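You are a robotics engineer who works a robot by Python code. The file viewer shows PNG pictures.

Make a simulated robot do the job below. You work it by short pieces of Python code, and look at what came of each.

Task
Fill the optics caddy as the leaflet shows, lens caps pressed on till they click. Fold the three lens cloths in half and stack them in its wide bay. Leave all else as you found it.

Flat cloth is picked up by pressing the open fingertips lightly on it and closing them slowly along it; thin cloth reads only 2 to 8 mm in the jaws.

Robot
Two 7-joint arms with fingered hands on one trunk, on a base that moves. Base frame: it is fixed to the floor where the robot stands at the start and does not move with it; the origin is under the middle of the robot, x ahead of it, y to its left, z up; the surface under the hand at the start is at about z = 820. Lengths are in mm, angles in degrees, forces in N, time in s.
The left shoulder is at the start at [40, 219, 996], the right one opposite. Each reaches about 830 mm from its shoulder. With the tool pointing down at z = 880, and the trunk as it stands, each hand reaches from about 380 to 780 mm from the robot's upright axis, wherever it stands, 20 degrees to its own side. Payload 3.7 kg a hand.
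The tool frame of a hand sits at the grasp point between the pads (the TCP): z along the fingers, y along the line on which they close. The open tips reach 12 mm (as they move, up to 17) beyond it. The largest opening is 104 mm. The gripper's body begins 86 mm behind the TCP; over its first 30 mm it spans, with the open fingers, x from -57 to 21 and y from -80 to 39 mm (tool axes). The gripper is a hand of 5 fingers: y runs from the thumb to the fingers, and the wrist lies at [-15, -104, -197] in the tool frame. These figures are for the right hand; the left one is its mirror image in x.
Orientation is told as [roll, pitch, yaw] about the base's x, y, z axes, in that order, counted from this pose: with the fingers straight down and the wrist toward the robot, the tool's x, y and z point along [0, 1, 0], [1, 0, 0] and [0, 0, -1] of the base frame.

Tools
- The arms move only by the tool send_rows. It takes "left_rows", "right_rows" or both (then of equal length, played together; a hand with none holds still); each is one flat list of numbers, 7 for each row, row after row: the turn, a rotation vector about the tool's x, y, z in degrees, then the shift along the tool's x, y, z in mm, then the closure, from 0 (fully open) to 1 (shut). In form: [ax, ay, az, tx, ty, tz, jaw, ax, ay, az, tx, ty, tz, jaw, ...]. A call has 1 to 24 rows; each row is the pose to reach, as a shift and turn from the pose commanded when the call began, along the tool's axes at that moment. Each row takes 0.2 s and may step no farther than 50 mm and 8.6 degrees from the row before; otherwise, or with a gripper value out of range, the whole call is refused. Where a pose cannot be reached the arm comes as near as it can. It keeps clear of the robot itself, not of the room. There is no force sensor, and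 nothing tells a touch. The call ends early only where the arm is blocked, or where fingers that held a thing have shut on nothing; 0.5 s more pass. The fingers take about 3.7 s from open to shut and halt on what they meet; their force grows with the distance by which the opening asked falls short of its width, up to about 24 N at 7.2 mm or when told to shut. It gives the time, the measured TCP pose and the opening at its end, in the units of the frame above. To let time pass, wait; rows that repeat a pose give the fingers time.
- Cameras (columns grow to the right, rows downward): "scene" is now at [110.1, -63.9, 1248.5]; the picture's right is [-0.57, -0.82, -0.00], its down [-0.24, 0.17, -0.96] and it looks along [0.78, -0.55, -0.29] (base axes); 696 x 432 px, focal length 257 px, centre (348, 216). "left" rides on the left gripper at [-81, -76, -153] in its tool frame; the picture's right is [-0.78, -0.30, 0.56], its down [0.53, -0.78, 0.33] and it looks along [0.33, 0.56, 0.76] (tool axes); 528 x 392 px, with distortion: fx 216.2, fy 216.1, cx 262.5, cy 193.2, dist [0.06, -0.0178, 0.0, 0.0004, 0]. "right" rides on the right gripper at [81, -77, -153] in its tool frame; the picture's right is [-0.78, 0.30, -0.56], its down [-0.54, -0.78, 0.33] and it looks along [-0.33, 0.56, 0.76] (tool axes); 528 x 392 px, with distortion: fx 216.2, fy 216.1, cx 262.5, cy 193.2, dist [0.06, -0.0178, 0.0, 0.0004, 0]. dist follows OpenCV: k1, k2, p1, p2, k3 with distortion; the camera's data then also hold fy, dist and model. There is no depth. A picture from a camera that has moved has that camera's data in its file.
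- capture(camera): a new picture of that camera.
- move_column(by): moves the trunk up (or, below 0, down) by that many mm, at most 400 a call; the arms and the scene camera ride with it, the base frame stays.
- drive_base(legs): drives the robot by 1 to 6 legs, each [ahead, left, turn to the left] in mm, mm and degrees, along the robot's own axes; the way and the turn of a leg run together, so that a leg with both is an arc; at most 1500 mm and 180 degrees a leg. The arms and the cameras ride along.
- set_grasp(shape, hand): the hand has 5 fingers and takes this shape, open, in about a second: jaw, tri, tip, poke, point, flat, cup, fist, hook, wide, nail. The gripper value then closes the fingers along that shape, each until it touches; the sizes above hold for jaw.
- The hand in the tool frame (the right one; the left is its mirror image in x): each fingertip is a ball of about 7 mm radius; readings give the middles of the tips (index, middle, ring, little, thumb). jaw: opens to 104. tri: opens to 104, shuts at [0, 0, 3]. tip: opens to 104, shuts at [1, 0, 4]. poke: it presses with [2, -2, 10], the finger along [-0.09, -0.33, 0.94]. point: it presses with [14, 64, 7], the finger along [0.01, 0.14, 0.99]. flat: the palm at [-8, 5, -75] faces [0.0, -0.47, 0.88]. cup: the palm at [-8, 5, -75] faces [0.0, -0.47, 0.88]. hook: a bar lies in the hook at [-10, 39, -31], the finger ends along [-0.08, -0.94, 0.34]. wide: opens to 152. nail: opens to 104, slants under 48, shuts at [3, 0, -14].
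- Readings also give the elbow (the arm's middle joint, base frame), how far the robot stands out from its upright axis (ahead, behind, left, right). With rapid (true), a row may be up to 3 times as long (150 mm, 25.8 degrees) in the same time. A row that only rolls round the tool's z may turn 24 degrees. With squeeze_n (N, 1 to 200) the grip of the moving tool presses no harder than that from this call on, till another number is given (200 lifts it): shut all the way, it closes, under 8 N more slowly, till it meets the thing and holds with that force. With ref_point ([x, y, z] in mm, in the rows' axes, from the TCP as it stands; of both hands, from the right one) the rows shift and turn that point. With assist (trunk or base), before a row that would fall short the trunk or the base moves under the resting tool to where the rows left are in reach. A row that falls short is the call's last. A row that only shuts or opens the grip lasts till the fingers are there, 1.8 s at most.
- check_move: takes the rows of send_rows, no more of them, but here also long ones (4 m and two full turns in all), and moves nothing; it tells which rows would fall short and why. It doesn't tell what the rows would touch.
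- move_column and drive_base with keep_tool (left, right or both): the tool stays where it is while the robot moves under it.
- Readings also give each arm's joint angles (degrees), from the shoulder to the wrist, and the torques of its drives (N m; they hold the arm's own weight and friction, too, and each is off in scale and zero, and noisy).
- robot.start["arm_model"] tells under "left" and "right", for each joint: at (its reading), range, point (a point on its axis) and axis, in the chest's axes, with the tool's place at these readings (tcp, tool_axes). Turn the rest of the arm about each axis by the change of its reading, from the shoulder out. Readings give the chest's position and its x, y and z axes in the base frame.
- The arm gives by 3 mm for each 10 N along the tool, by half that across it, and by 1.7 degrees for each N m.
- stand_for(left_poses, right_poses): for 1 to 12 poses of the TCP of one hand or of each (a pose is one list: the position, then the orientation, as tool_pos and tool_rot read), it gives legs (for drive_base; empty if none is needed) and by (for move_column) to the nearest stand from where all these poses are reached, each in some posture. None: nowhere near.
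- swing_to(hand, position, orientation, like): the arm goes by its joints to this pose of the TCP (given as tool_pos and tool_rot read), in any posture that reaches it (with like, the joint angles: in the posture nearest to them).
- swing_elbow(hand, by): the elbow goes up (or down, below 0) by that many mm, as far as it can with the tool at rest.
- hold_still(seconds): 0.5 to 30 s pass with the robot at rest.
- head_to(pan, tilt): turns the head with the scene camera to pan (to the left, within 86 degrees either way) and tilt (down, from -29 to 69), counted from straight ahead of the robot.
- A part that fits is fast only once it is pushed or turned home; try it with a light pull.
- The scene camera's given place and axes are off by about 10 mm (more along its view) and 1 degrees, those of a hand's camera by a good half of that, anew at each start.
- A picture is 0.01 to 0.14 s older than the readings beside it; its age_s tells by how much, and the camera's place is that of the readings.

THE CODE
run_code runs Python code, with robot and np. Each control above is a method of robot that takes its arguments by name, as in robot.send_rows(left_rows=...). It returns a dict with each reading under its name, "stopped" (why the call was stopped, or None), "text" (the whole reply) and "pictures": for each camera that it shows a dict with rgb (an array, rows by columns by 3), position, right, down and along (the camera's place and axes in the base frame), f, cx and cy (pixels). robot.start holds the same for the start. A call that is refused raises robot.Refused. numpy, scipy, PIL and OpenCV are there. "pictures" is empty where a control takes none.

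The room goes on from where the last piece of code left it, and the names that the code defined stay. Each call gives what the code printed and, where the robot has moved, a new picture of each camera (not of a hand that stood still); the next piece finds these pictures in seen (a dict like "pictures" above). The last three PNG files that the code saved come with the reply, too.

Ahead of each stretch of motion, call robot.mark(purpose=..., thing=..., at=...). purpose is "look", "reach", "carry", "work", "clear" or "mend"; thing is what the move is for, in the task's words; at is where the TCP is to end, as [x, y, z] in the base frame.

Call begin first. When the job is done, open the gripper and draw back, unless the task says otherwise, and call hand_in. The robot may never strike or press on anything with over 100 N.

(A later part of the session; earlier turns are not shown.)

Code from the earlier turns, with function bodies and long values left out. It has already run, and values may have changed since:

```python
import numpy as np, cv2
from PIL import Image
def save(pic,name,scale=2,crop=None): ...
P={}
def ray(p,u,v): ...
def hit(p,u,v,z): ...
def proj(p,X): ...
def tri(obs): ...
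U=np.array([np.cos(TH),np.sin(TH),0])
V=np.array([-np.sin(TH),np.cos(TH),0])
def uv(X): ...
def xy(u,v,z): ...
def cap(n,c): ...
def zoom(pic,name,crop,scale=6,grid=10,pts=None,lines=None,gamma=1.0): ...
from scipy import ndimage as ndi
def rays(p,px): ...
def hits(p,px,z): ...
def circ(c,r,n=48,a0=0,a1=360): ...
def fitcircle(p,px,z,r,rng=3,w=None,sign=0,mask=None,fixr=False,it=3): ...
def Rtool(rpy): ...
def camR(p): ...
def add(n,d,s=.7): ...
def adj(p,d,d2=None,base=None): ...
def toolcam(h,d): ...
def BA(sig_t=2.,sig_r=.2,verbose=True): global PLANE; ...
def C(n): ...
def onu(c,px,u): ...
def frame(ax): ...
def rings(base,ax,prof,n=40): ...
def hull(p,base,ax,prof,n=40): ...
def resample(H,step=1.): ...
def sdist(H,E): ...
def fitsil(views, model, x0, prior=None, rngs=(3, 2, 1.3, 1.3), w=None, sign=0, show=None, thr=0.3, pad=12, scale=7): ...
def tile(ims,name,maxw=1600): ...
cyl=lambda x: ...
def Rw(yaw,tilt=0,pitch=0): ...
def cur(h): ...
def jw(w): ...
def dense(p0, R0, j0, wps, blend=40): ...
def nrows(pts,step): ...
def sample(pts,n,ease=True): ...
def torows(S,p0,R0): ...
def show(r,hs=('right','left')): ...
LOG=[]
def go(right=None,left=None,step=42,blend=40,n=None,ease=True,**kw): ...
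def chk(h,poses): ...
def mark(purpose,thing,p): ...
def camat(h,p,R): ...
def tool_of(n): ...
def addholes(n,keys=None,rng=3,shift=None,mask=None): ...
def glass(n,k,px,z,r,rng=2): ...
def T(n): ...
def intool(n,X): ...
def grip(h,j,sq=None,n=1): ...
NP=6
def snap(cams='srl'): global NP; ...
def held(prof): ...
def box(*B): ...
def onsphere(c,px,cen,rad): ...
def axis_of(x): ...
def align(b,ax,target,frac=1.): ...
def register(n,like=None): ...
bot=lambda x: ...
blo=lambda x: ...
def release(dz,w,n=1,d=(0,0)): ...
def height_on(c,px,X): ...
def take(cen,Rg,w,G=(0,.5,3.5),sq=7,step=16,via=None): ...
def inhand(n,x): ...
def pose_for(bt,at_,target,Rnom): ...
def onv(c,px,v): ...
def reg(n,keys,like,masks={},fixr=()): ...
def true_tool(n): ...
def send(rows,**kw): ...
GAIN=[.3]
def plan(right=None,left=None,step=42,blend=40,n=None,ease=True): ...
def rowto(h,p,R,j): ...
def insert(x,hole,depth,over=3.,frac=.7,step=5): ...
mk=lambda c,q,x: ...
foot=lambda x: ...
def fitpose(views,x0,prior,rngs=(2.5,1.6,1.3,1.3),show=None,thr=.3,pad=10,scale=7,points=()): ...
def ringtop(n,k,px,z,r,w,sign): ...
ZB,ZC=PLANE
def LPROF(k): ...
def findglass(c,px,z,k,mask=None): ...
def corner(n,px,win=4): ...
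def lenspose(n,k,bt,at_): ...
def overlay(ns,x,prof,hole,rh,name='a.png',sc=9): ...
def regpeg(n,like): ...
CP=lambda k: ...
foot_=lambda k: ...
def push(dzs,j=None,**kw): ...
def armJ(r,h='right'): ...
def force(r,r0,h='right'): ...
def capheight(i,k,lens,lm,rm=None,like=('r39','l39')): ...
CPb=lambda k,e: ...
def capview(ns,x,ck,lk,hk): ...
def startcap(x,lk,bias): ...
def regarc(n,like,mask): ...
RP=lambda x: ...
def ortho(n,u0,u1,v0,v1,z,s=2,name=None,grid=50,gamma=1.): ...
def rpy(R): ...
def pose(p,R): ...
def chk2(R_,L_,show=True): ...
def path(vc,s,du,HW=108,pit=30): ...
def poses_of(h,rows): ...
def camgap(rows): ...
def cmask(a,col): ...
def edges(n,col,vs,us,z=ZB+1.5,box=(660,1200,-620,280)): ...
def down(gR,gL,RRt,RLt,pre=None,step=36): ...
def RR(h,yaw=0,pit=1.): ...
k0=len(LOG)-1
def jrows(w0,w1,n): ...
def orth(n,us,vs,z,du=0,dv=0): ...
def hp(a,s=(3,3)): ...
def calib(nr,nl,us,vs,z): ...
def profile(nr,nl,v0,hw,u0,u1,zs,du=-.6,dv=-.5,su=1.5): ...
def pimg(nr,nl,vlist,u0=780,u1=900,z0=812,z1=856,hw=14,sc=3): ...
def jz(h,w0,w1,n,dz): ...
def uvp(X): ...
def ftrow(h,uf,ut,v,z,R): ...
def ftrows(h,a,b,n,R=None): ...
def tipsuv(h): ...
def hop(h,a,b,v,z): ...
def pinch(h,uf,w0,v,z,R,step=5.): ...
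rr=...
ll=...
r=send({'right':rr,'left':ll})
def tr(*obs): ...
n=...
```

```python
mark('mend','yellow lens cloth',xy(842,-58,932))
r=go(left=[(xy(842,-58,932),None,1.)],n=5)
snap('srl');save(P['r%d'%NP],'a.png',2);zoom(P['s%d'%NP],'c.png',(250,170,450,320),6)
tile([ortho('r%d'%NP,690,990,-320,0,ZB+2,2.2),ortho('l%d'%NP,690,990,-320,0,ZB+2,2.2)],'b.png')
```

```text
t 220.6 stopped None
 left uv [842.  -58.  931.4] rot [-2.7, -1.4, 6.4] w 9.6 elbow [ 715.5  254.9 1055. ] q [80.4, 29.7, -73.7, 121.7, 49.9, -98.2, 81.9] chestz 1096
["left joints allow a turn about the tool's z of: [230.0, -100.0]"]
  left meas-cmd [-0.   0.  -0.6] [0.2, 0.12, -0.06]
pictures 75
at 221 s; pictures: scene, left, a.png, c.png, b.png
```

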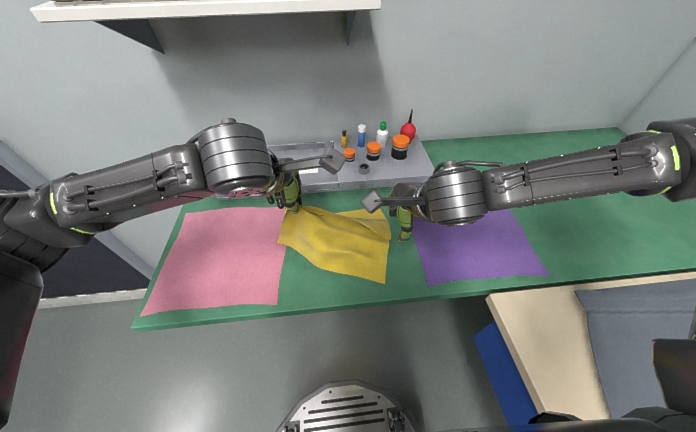

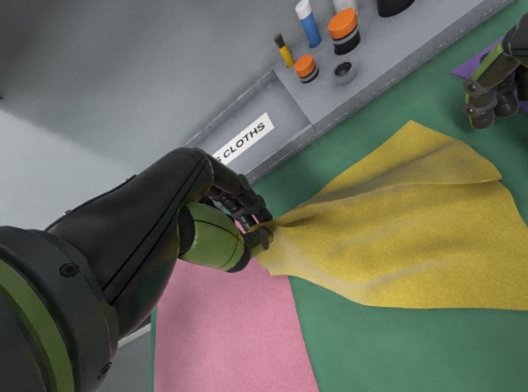

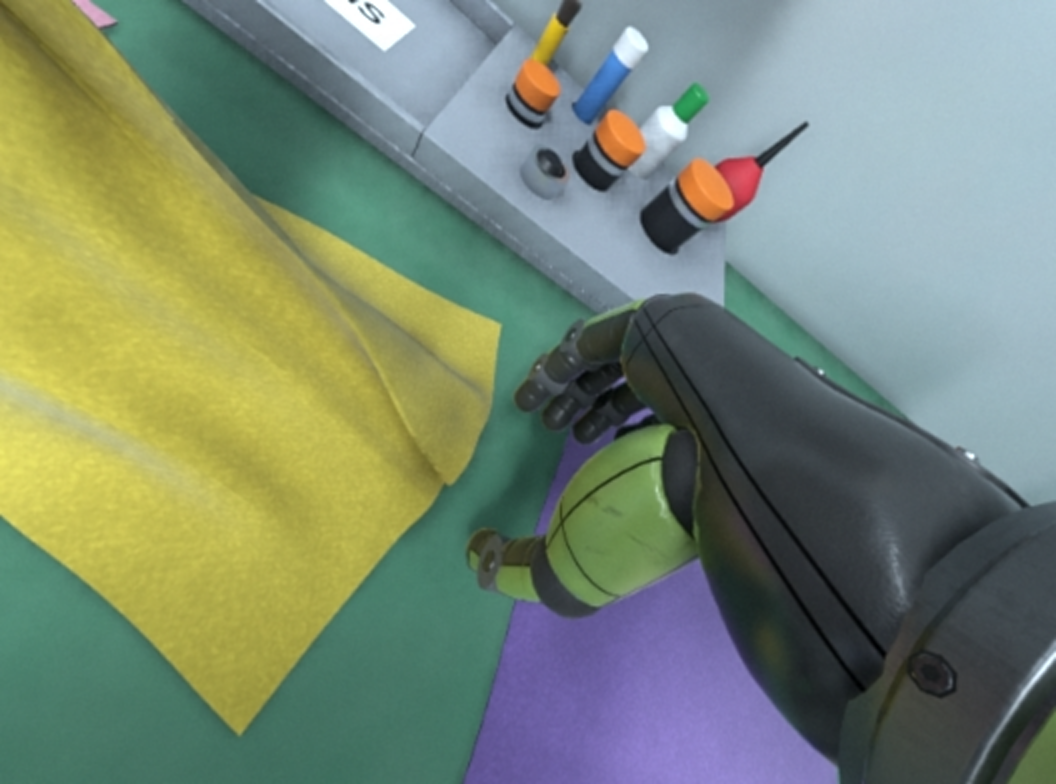

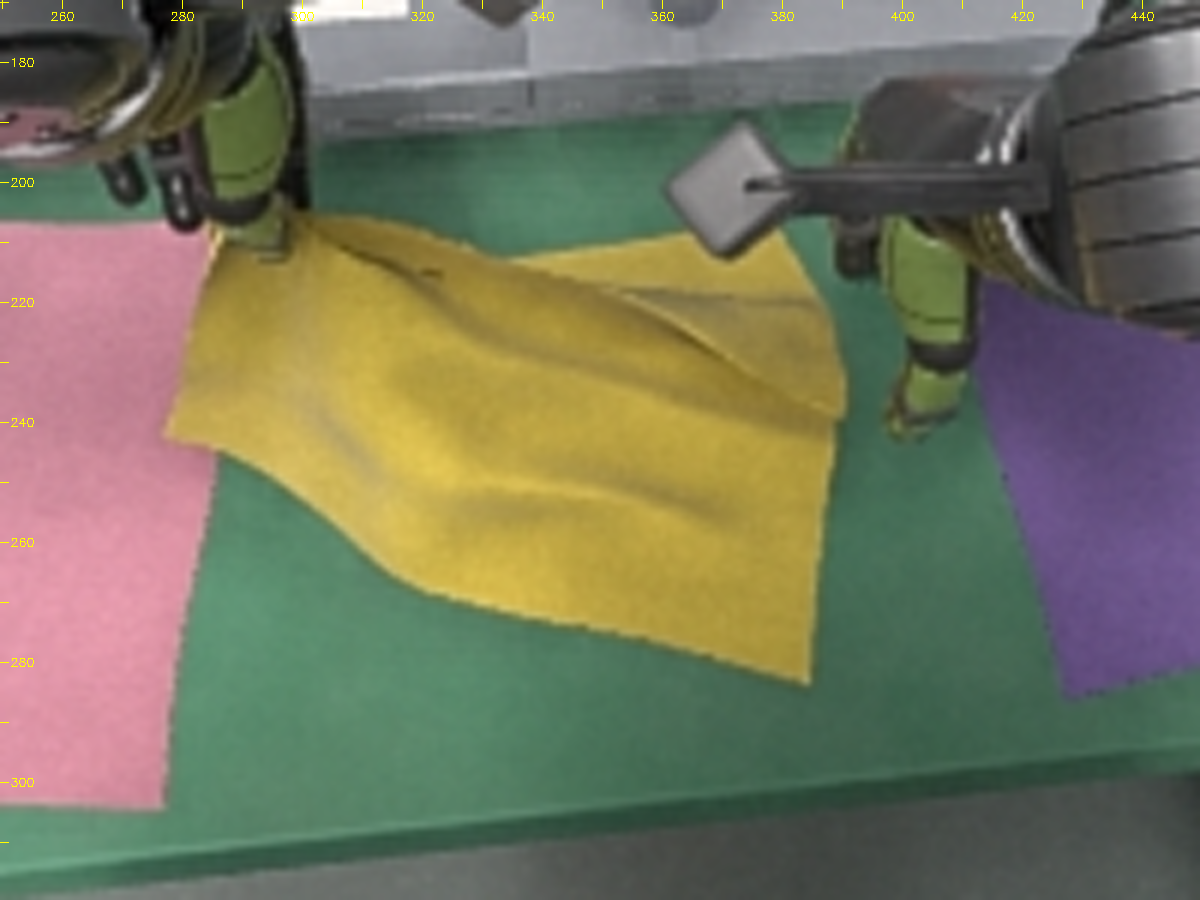

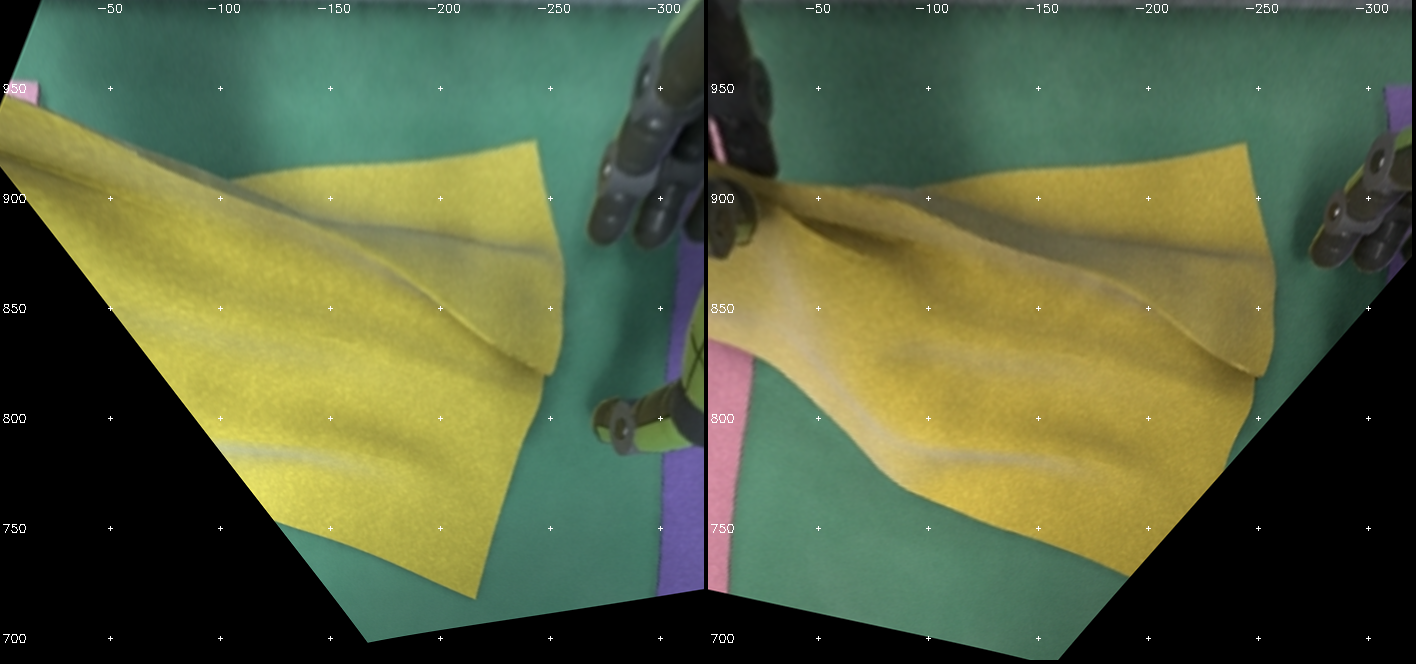

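```python
tile([zoom(P['r75'],None,(160,150,270,280),5.5,gamma=1.1),zoom(P['l75'],None,(418,120,528,250),5.5,gamma=.9)],'c.png')
def sweep(nr,nl,u0,u1,v0,v1,zs,du=-.6,dv=-.5,sg=5):
    us=np.arange(u1,u0,-.5);vs=np.arange(v1,v0,-.5);out=[]
    def h2(a):
        a=ndi.gaussian_filter(np.log(np.maximum(a,1)),.8);a=a-ndi.gaussian_filter(a,4);return np.clip(a,-.03,.03)
    for z in zs:
        A=h2(orth(nr,us,vs,z));B=h2(orth(nl,us,vs,z,du,dv));f=lambda X:ndi.gaussian_filter(X,sg)
        out.append(f(A*B)/np.sqrt(f(A*A)*f(B*B)+1e-12))
    return np.array(out),us,vs
Image.fromarray(pimg('r75','l75',(-180,-200,-220,-235),u0=760,u1=920,z1=864,hw=7)).save('b.png')
```

```text
at 221 s; pictures: c.png, b.png
```

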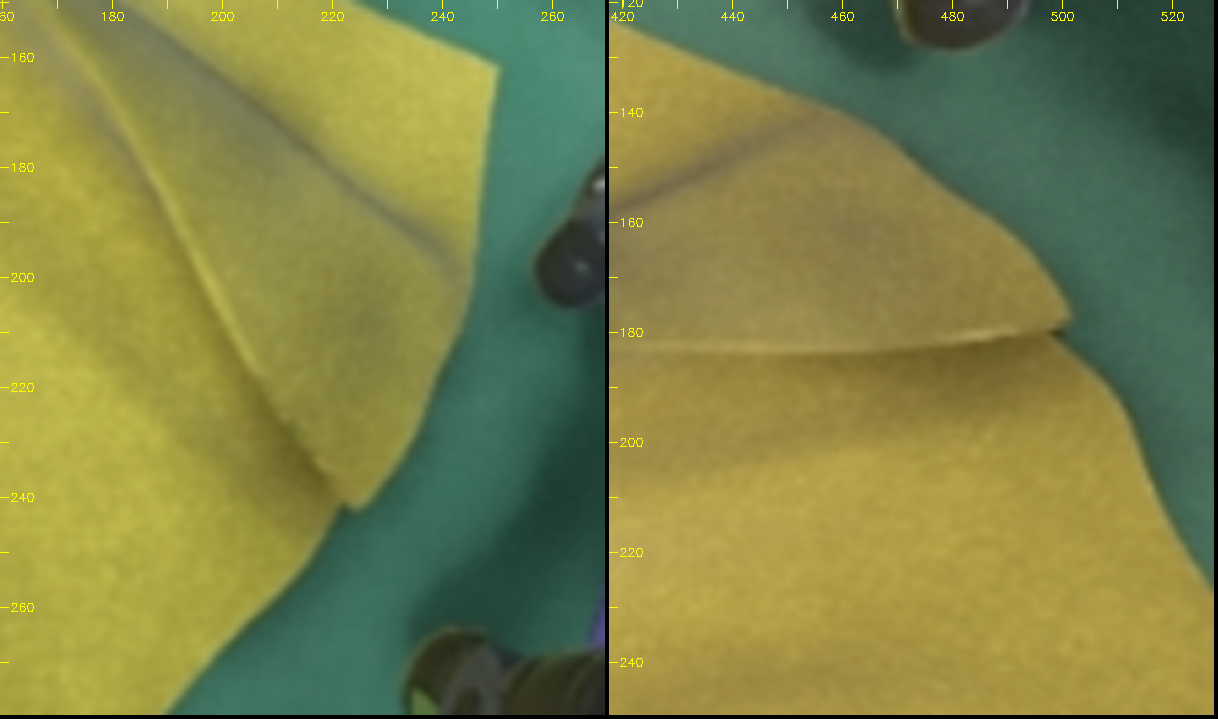

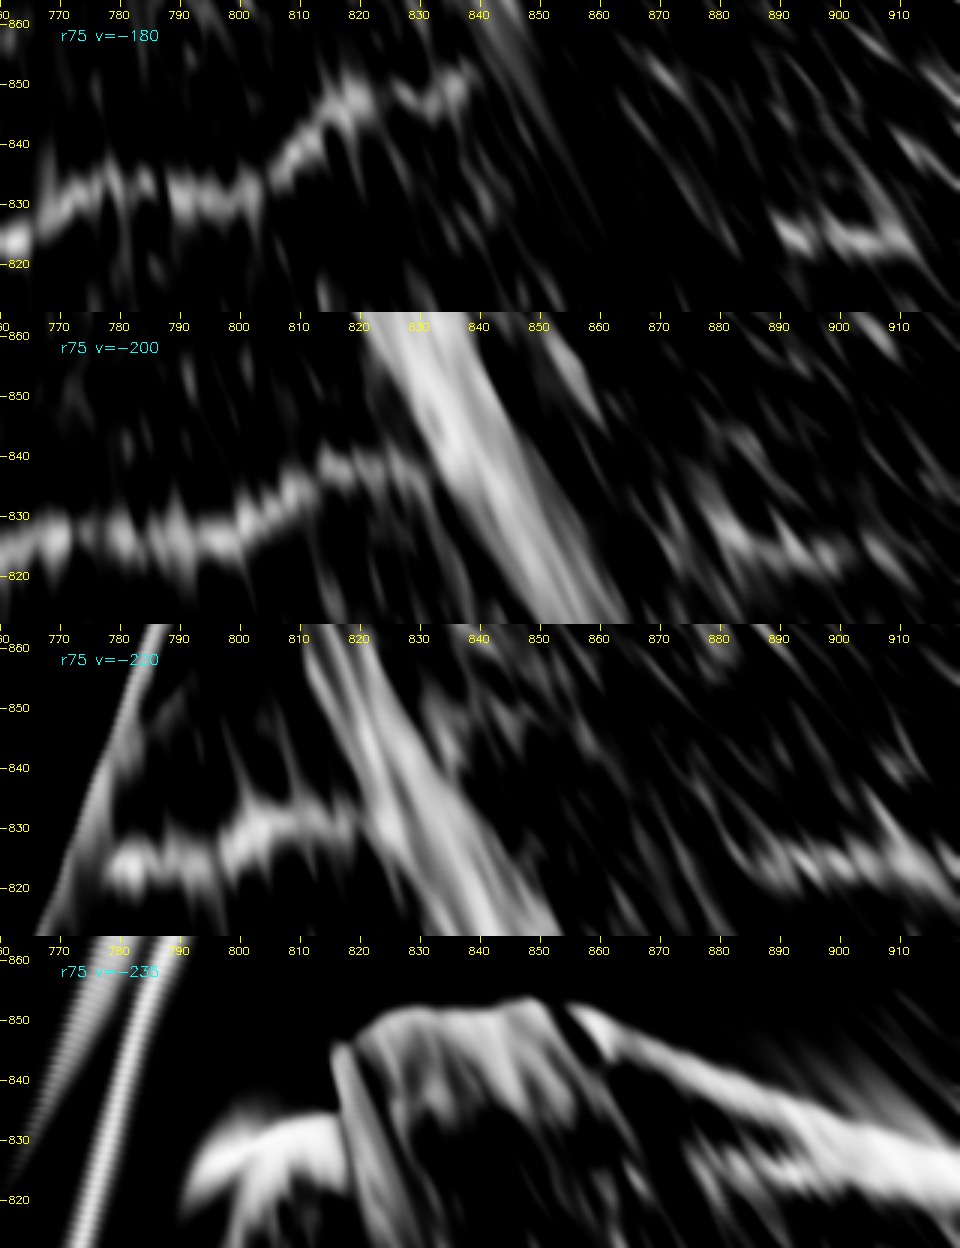

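```python
def yel(n):
    a=P[n]['rgb'].astype(np.float32);return (a[...,0]-a[...,1]*.75)/(a.sum(-1)+30)
def edge3d(nr,nl,u0,u1,vr,zs,side=-1,f=yel):
    us=np.arange(u0,u1,2.);vs=np.arange(vr[0],vr[1],.25);res={}
    for n in(nr,nl):
        g=f(n);c=T(n);E=[]
        for z in zs:
            UU,VV=np.meshgrid(us,vs,indexing='ij');X=UU[...,None]*U+VV[...,None]*V+np.array([0,0,z])
            px=proj(c,X.reshape(-1,3)).reshape(UU.shape+(2,)).astype(np.float32);a=cv2.remap(g,px[...,0],px[...,1],cv2.INTER_LINEAR,borderValue=np.nan)
            m=a>.035
            E.append([vs[np.nonzero(r_)[0].min()] if r_.any() else np.nan for r_ in m])
        res[n]=np.array(E)
    d=res[nr]-res[nl];out=[]
    for j,u in enumerate(us):
        s=np.nonzero((d[:-1,j]*d[1:,j]<=0))[0]
        if len(s): i=s[len(s)//2];out.append((float(u),round(float(res[nr][i,j]),1),float(zs[i])))
    return out
print(edge3d('r75','l75',780,926,(-265,-200),np.arange(812,865,.5)))
print([ (uv(X),e) for X,e in [tri([(T('r75'),225,242),(T('l75'),501.5,177.5)]),tri([(T('r75'),250,162),(T('l75'),411,120.5)])]])
```

```text
[(780.0, -233.0, 829.0), (782.0, -233.5, 829.5), (784.0, -234.0, 829.5), (786.0, -234.8, 830.0), (788.0, -235.5, 830.5), (790.0, -236.2, 830.5), (792.0, -237.0, 831.5), (794.0, -238.0, 831.5), (796.0, -239.0, 832.5), (798.0, -239.8, 833.0), (800.0, -240.5, 834.5), (802.0, -241.0, 834.5), (804.0, -241.8, 834.0), (806.0, -242.0, 834.5), (808.0, -242.5, 834.0), (810.0, -243.0, 833.5), (812.0, -243.5, 832.0), (814.0, -244.0, 832.5), (816.0, -246.0, 831.5), (818.0, -248.2, 832.0), (820.0, -248.8, 833.5), (822.0, -249.2, 834.0), (824.0, -250.0, 833.5), (826.0, -250.2, 834.0), (828.0, -250.5, 834.5), (830.0, -250.8, 834.5), (832.0, -251.2, 834.0), (834.0, -251.2, 834.5), (836.0, -251.0, 835.0), (838.0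, -250.8, 835.5), (840.0, -251.0, 835.0), (842.0, -251.2, 834.0), (844.0, -251.2, 834.0), (846.0, -251.5, 833.5), (848.0, -251.5, 834.0), (850.0, -252.0, 833.5), (852.0, -252.0, 833.5), (854.0, -252.0, 834.0), (856.0, -251.5, 835.5), (858.0, -251.5, 835.5), (860.0, -265.0, 859.5), (862.0, -265.0, 855.5), (864.0, -265.0, 855.5), (866.0, -265.0, 853.0), (868.0, -265.0, 852.0), (870.0, -265.0, 850.0), (872.0, -265.0, 850.0), (874.0, -265.0, 852.5), (876.0, -265.0, 855.0), (878.0, -265.0, 855.5), (880.0, -265.0, 856.0), (882.0, -265.0, 857.0), (884.0, -246.8, 833.5), (886.0, -246.0, 834.0), (888.0, -245.2, 834.0), (890.0, -244.8, 834.0), (892.0, -244.8, 833.5), (894.0, -243.8, 834.5), (896.0, -242.8, 835.5), (898.0, -242.8, 834.5), (900.0, -243.0, 833.5), (902.0, -242.5, 833.5), (904.0, -241.8, 834.0), (906.0, -241.5, 834.0), (908.0, -241.5, 833.5), (910.0, -240.5, 834.5), (912.0, -240.0, 834.5)]
[(array([ 817. , -247.9,  830.5]), [0.0, 0.0]), (array([ 917.8, -240.6,  830. ]), [0.4, 0.4])]
at 221 s; pictures: none, as the robot has not moved
```

```python
snap('srl');n_=NP
print(calib('r76','l76',np.arange(890,912,.5),np.arange(-232,-150,.5),ZB+2),calib('r76','l76',np.arange(748,766,.5),np.arange(-200,-160,.5),ZB+2))
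print(calib('r76','r75',np.arange(890,912,.5),np.arange(-232,-150,.5),ZB+2),calib('l76','l75',np.arange(890,912,.5),np.arange(-232,-150,.5),ZB+2))
ims=[]
for z in(822,832,842,852):
    a=ortho('r76',790,890,-265,-160,z,3.3,grid=0);b=ortho('l76',790,890,-265,-160,z,3.3,grid=0)
    def h3(a):
        g=np.log(a[...,:2].mean(-1)+1.);return np.clip(128+900*(ndi.gaussian_filter(g,1.5)-ndi.gaussian_filter(g,8)),0,255)
    A=h3(a);B=h3(b);im=np.dstack([A,B,B]).astype(np.uint8).copy();cv2.putText(im,str(z),(5,20),0,.7,(255,255,0),2);ims.append(im)
tile(ims,'a.png')
tile([zoom(P['r76'],None,(130,120,270,280),5,gamma=1.1),zoom(P['l76'],None,(368,110,528,270),4.5,gamma=.9)],'c.png')
```

```text
pictures 76
(0.6272346377372742, np.float64(-1.5), np.float64(-1.0)) (0.8296785354614258, np.float64(-1.0), np.float64(-1.0))
(0.7971029281616211, np.float64(0.0), np.float64(0.0)) (0.7508083581924438, np.float64(0.0), np.float64(0.0))
at 222 s; pictures: a.png, c.png
```

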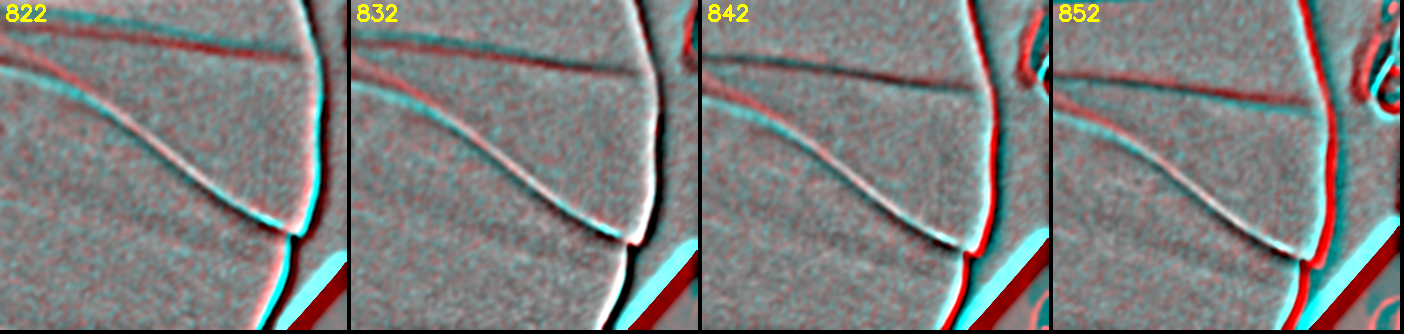

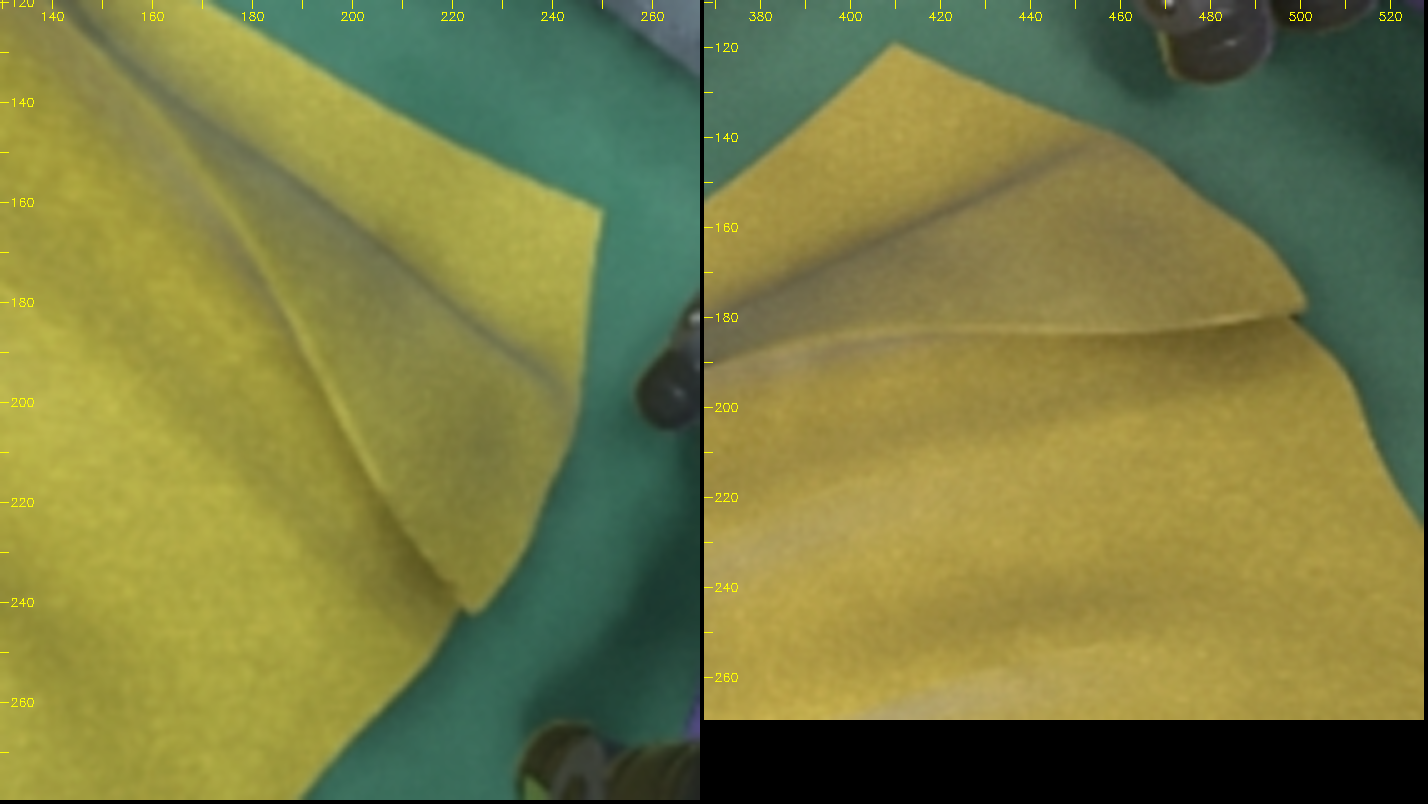

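```python
mark('mend','yellow lens cloth',xy(838,-222,830))
Rg=RR('right',0,2)
a=plan(right=[(xy(837,-224,860),Rg,jw(34))],n=4)['right']
b=np.array([ftrow('right',861,814,-223,z,Rg) for z in(848,839,833,829.5)])
c=ftrows('right',(861,814,-223,829.5),(886,814,-223,829.5),5,Rg)
GAIN[0]=0
r=send({'right':np.vstack([a,b,c])})
print(force(LOG[-1],LOG[k0],'right'),tipsuv('right'))
snap('srl')
tile([ortho('r%d'%NP,690,990,-320,0,ZB+2,2.2),ortho('l%d'%NP,690,990,-320,0,ZB+2,2.2)],'a.png')
tile([zoom(P['r%d'%NP],None,(160,140,330,310),4,gamma=.9),zoom(P['l%d'%NP],None,(358,80,528,250),4,gamma=.8)],'b.png')
```

```text
t 224.5 stopped None
 right uv [ 852.1 -222.6  832.4] rot [3.2, -2.0, 8.4] w 58.7 elbow [ 681.2 -515.3 1132.1] q [100.2, 40.5, -116.7, 123.6, 43.0, -66.4, 99.8] chestz 1096
["right joints allow a turn about the tool's z of: [100.0, -50.0]"]
  right meas-cmd [2.1 0.4 2.9] [0.2, 0.03, -0.09]
[ 3.2 -0.6  3.4] [[887.4, -216.1, 830.6], [888.5, -232.5, 829.1], [812.8, -222.5, 828.5]]
pictures 77
at 225 s; pictures: scene, right, a.png, b.png
```

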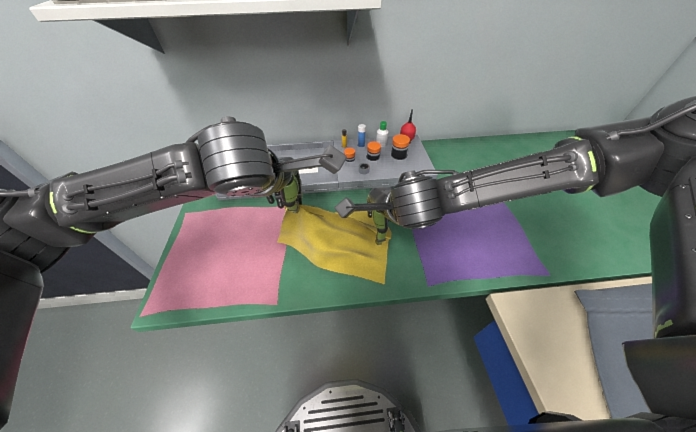

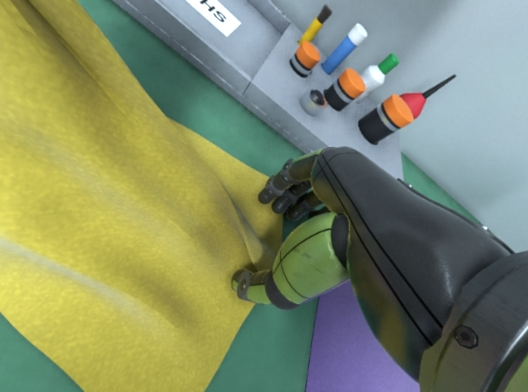

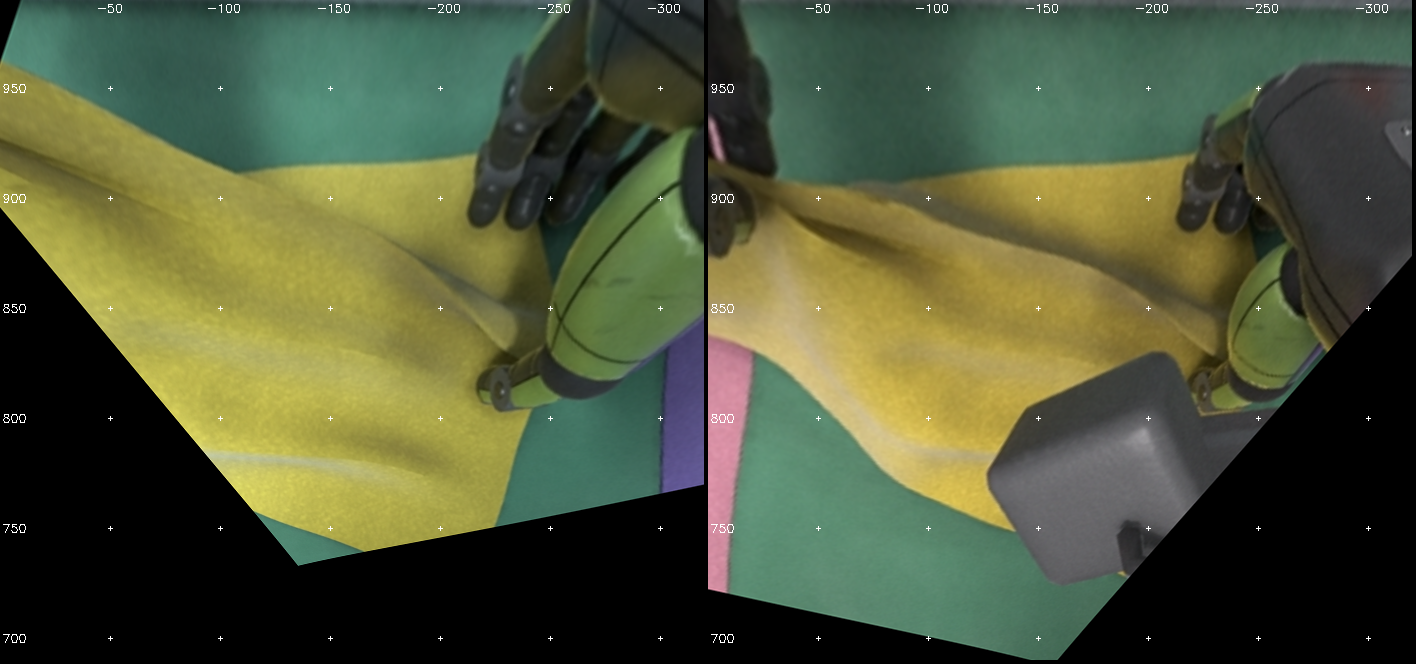

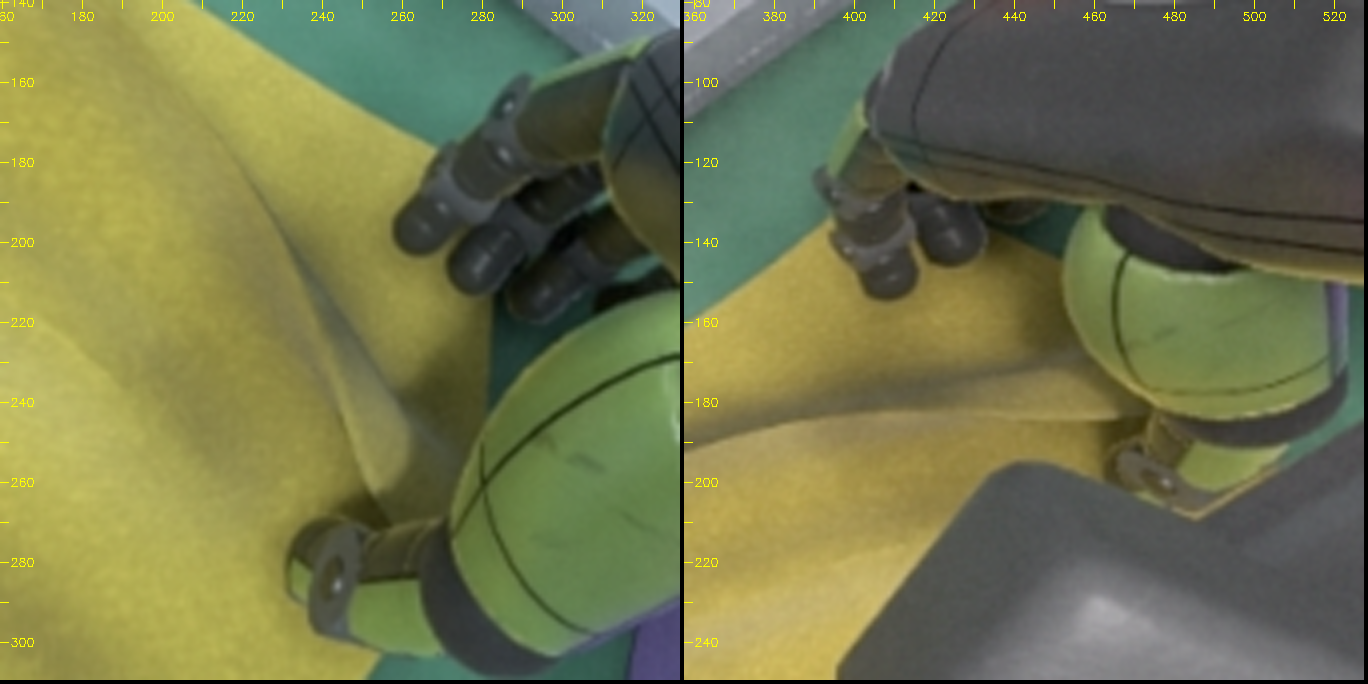

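```python
snap('rl')
print(calib('r78','l78',np.arange(890,910,.5),np.arange(-205,-150,.5),ZB+2),calib('r78','l78',np.arange(765,785,.5),np.arange(-125,-105,.5),ZB+2))
def pimg(nr,nl,vlist,u0=780,u1=900,z0=812,z1=856,hw=14,sc=3,du=-.6,dv=-.5):
    ims=[]
    for v0 in vlist:
        zs=np.arange(z1,z0,-.5);o=profile(nr,nl,v0,hw,u0,u1,zs,du,dv)
        a=cv2.resize((np.clip(o,0,1)**2*255).astype(np.uint8),None,fx=sc,fy=sc);a=np.dstack([a]*3).copy()
        for u in range(u0,u1,10):
            x=int((u-u0)*2*sc);cv2.line(a,(x,0),(x,6),(255,255,0));cv2.putText(a,str(u),(x-12,18),0,.35,(255,255,0))
        for z in range(-(-z0//10)*10,z1,10):
            y=int((z1-z)*2*sc);cv2.line(a,(0,y),(6,y),(255,255,0));cv2.putText(a,str(z),(8,y+3),0,.35,(255,255,0))
        cv2.putText(a,'%s v=%d'%(nr,v0),(60,40),0,.5,(0,255,255));ims.append(a)
    return np.vstack(ims)
Image.fromarray(pimg('r78','l78',(-170,-190,-205,-218),u0=790,u1=910,z1=862,hw=6,du=-1.2,dv=-1)).save('b.png')
tile([zoom(P['s%d'%77],None,(330,190,410,260),8,gamma=1.),zoom(P['r78'],None,(200,190,290,290),5.6,gamma=1.)],'a.png')
```

```text
pictures 78
(0.6478695273399353, np.float64(-0.5), np.float64(-1.0)) (0.7315078973770142, np.float64(-4.0), np.float64(3.0))
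at 225 s; pictures: b.png, a.png
```

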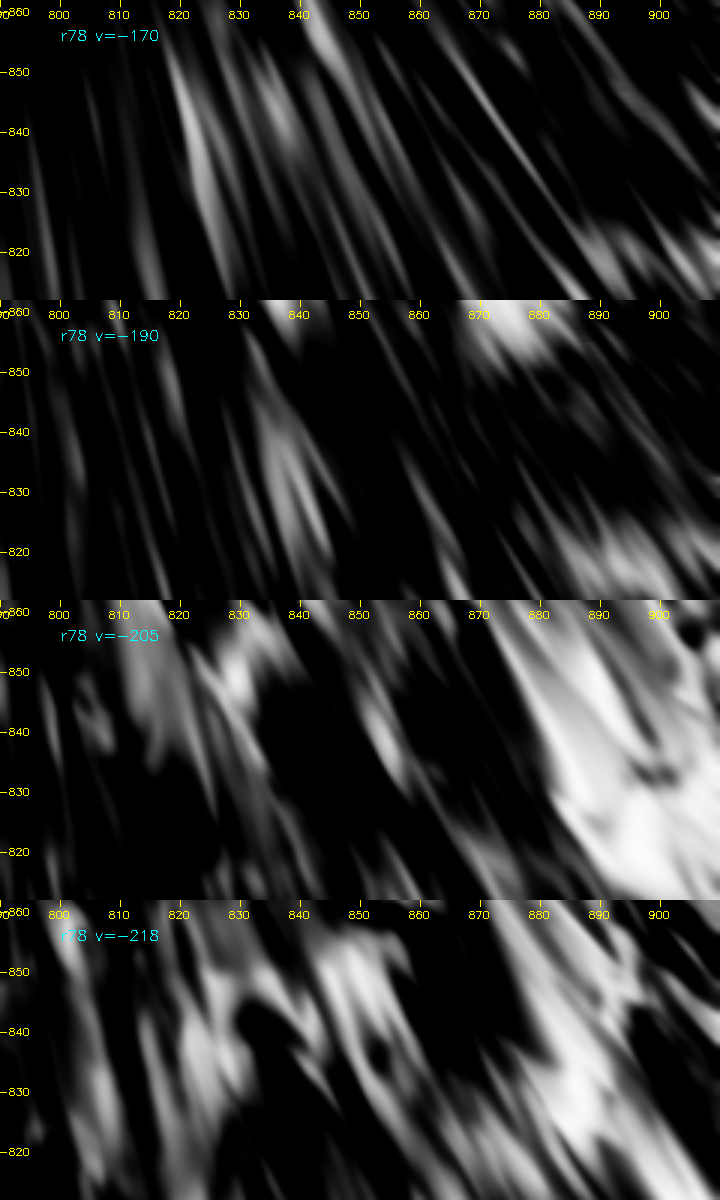

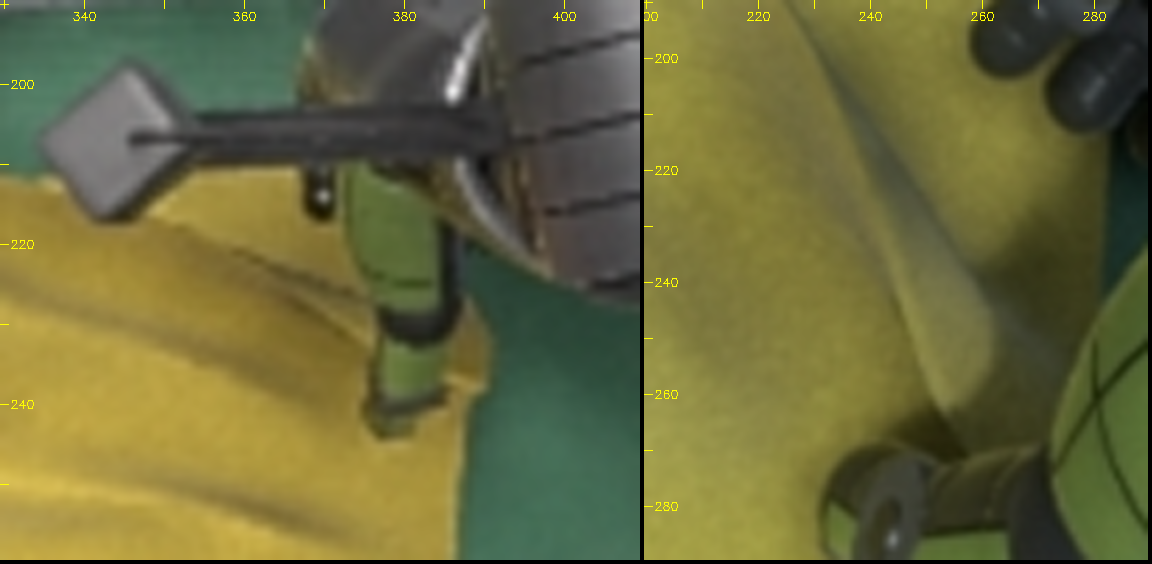

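```python
mark('work','yellow lens cloth',xy(838,-223,830))
Rg=RR('right',0,.3)
a=ftrows('right',(886,814,-223,829.5),(864,814,-223,829),4,Rg)
b=ftrows('right',(864,814,-223,829),(846,832,-223,829),7,Rg);b[-1,6]=1
r=send({'right':np.vstack([a,b,b[-1:]])})
print(force(LOG[-1],LOG[k0],'right'),tipsuv('right'),r['right_fingertips'])
snap('srl')
tile([ortho('r%d'%NP,690,990,-320,0,ZB+2,2.2),ortho('l%d'%NP,690,990,-320,0,ZB+2,2.2)],'a.png')
tile([zoom(P['r%d'%NP],None,(160,140,330,310),4,gamma=.9),zoom(P['l%d'%NP],None,(358,80,528,250),4,gamma=.8)],'b.png')
```

```text
t 227.7 stopped None
 right uv [ 840.5 -222.5  831. ] rot [2.9, -0.7, 8.5] w 15.5 elbow [ 680.3 -516.1 1131.9] q [100.2, 40.6, -116.5, 125.2, 44.1, -67.6, 99.9] chestz 1095
["right joints allow a turn about the tool's z of: [100.0, -50.0]"]
  right meas-cmd [1.5 0.5 2. ] [-0.04, -0.41, -0.0]
[ 2.1 -0.3  2.3] [[850.3, -217.5, 828.4], [858.4, -233.2, 827.8], [835.6, -221.8, 830.3]] [[4.8, 9.7, 3.0], [-10.9, 17.8, 2.9], [-27.3, 11.7, -0.3], [-43.4, 14.7, -12.8], [0.7, -5.0, 0.7]]
pictures 79
at 228 s; pictures: scene, right, a.png, b.png
```

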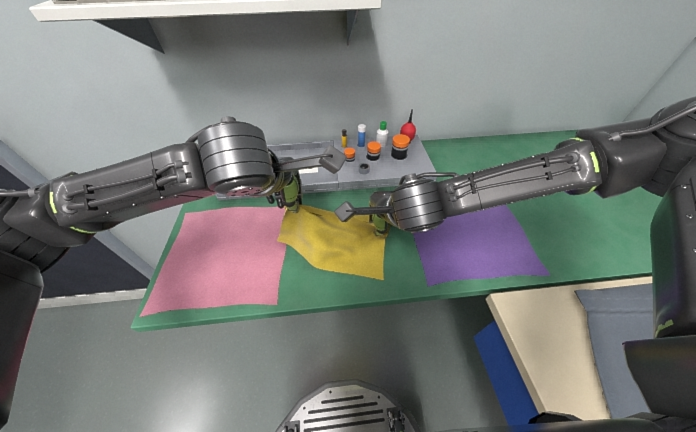

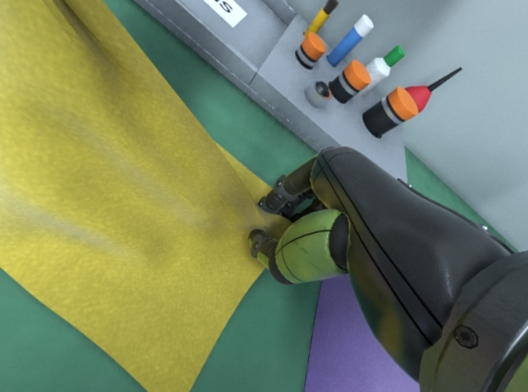

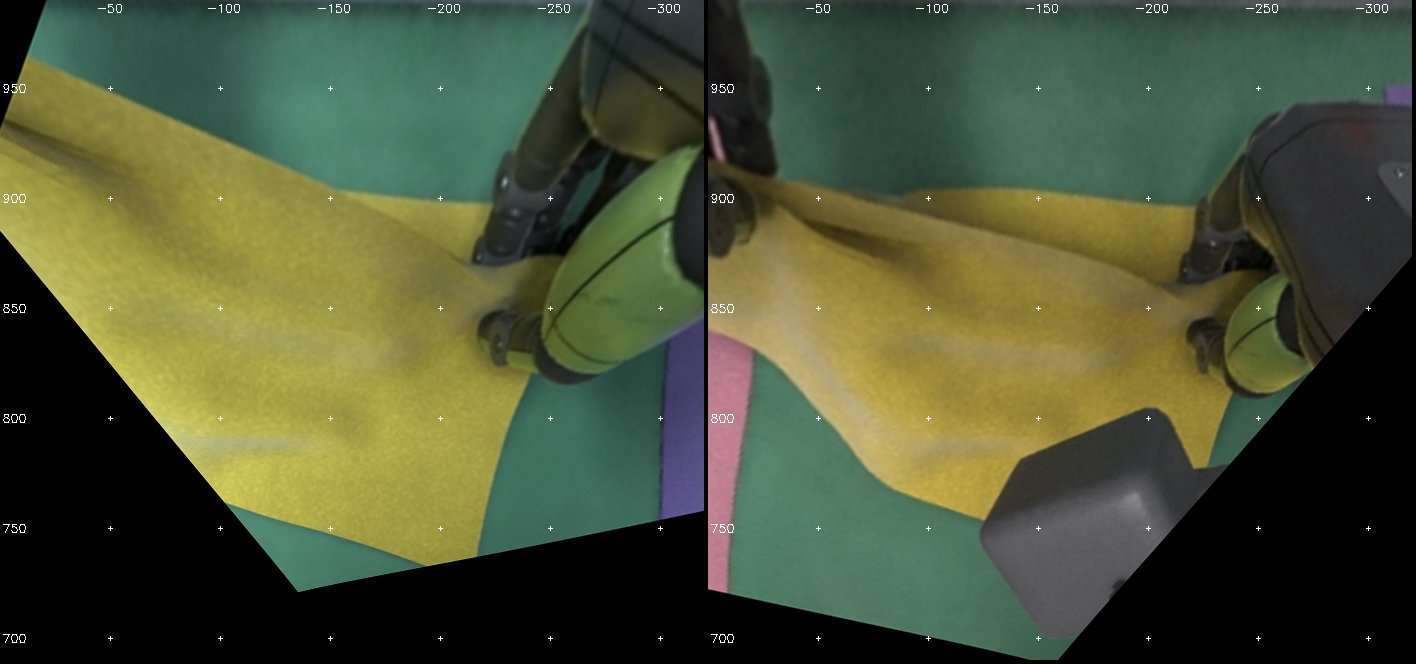

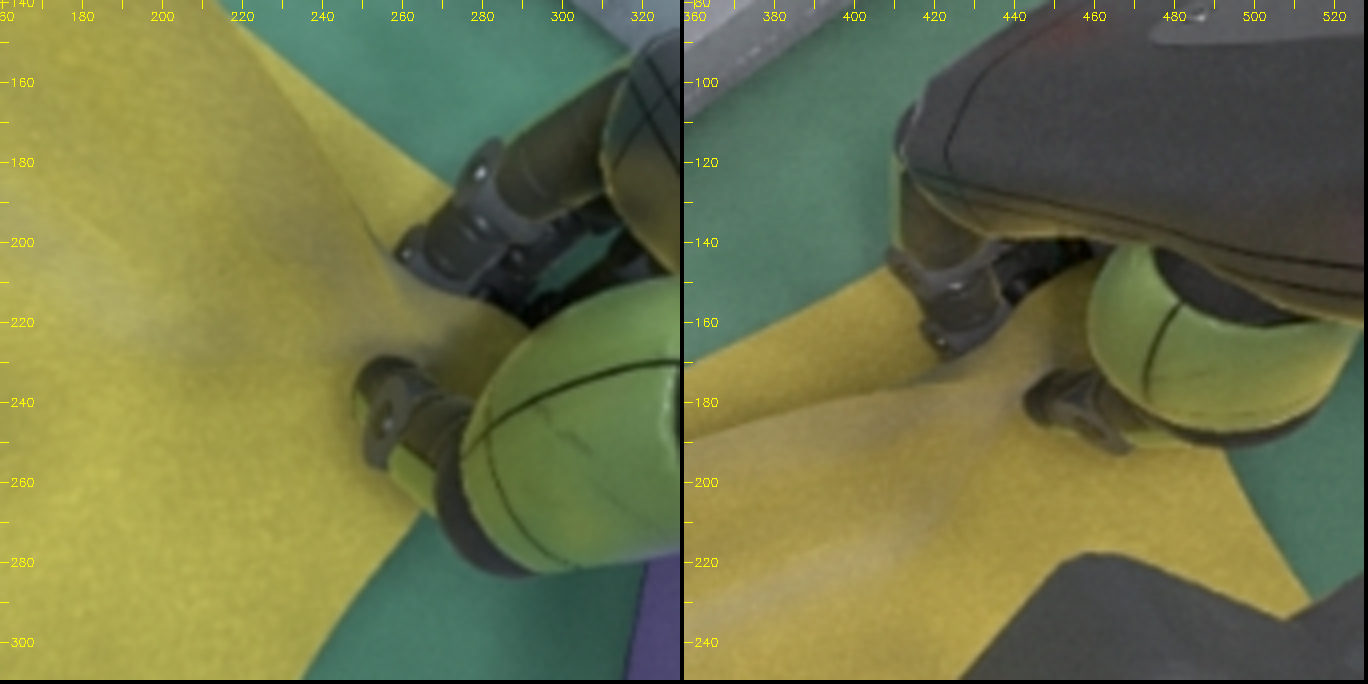

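```python
print(uv(hit(T('s79'),384,279,ZB+2)))
mark('mend','yellow lens cloth',xy(854,-223,830))
Rg=RR('right',0,.3)
a=ftrows('right',(850,830,-223,829),(894,816,-223,829),11,Rg)
r=send({'right':np.vstack([a,a[-1:]])})
print(force(LOG[-1],LOG[k0],'right'),tipsuv('right'),r['right_fingertips'])
snap('srl')
tile([ortho('r%d'%NP,690,990,-320,0,ZB+2,2.2),ortho('l%d'%NP,690,990,-320,0,ZB+2,2.2)],'a.png')
tile([zoom(P['r%d'%NP],None,(160,140,330,310),4,gamma=.9),zoom(P['l%d'%NP],None,(358,80,528,250),4,gamma=.8)],'b.png')
zoom(P['s%d'%NP],'c.png',(250,170,450,320),5)
```

```text
[ 726.4 -218.3  821.7]
t 230.8 stopped None
 right uv [ 855.5 -222.9  831.8] rot [2.9, -0.5, 8.5] w 53.8 elbow [ 682.7 -512.5 1136.1] q [100.8, 39.8, -117.0, 121.8, 45.6, -65.2, 98.1] chestz 1096
["right joints allow a turn about the tool's z of: [100.0, -50.0]"]
  right meas-cmd [0.5 0.1 2.8] [-0.07, -0.21, -0.0]
[ 0.3 -0.2  3.5] [[884.1, -216.8, 828.5], [897.6, -233.4, 827.0], [824.9, -222.6, 828.5]] [[5.9, 28.6, 3.9], [-10.8, 42.1, 4.6], [-27.2, 34.9, -0.7], [-43.0, 36.8, -12.2], [0.1, -30.6, 3.0]]
pictures 80
at 231 s; pictures: scene, right, a.png, b.png, c.png
```

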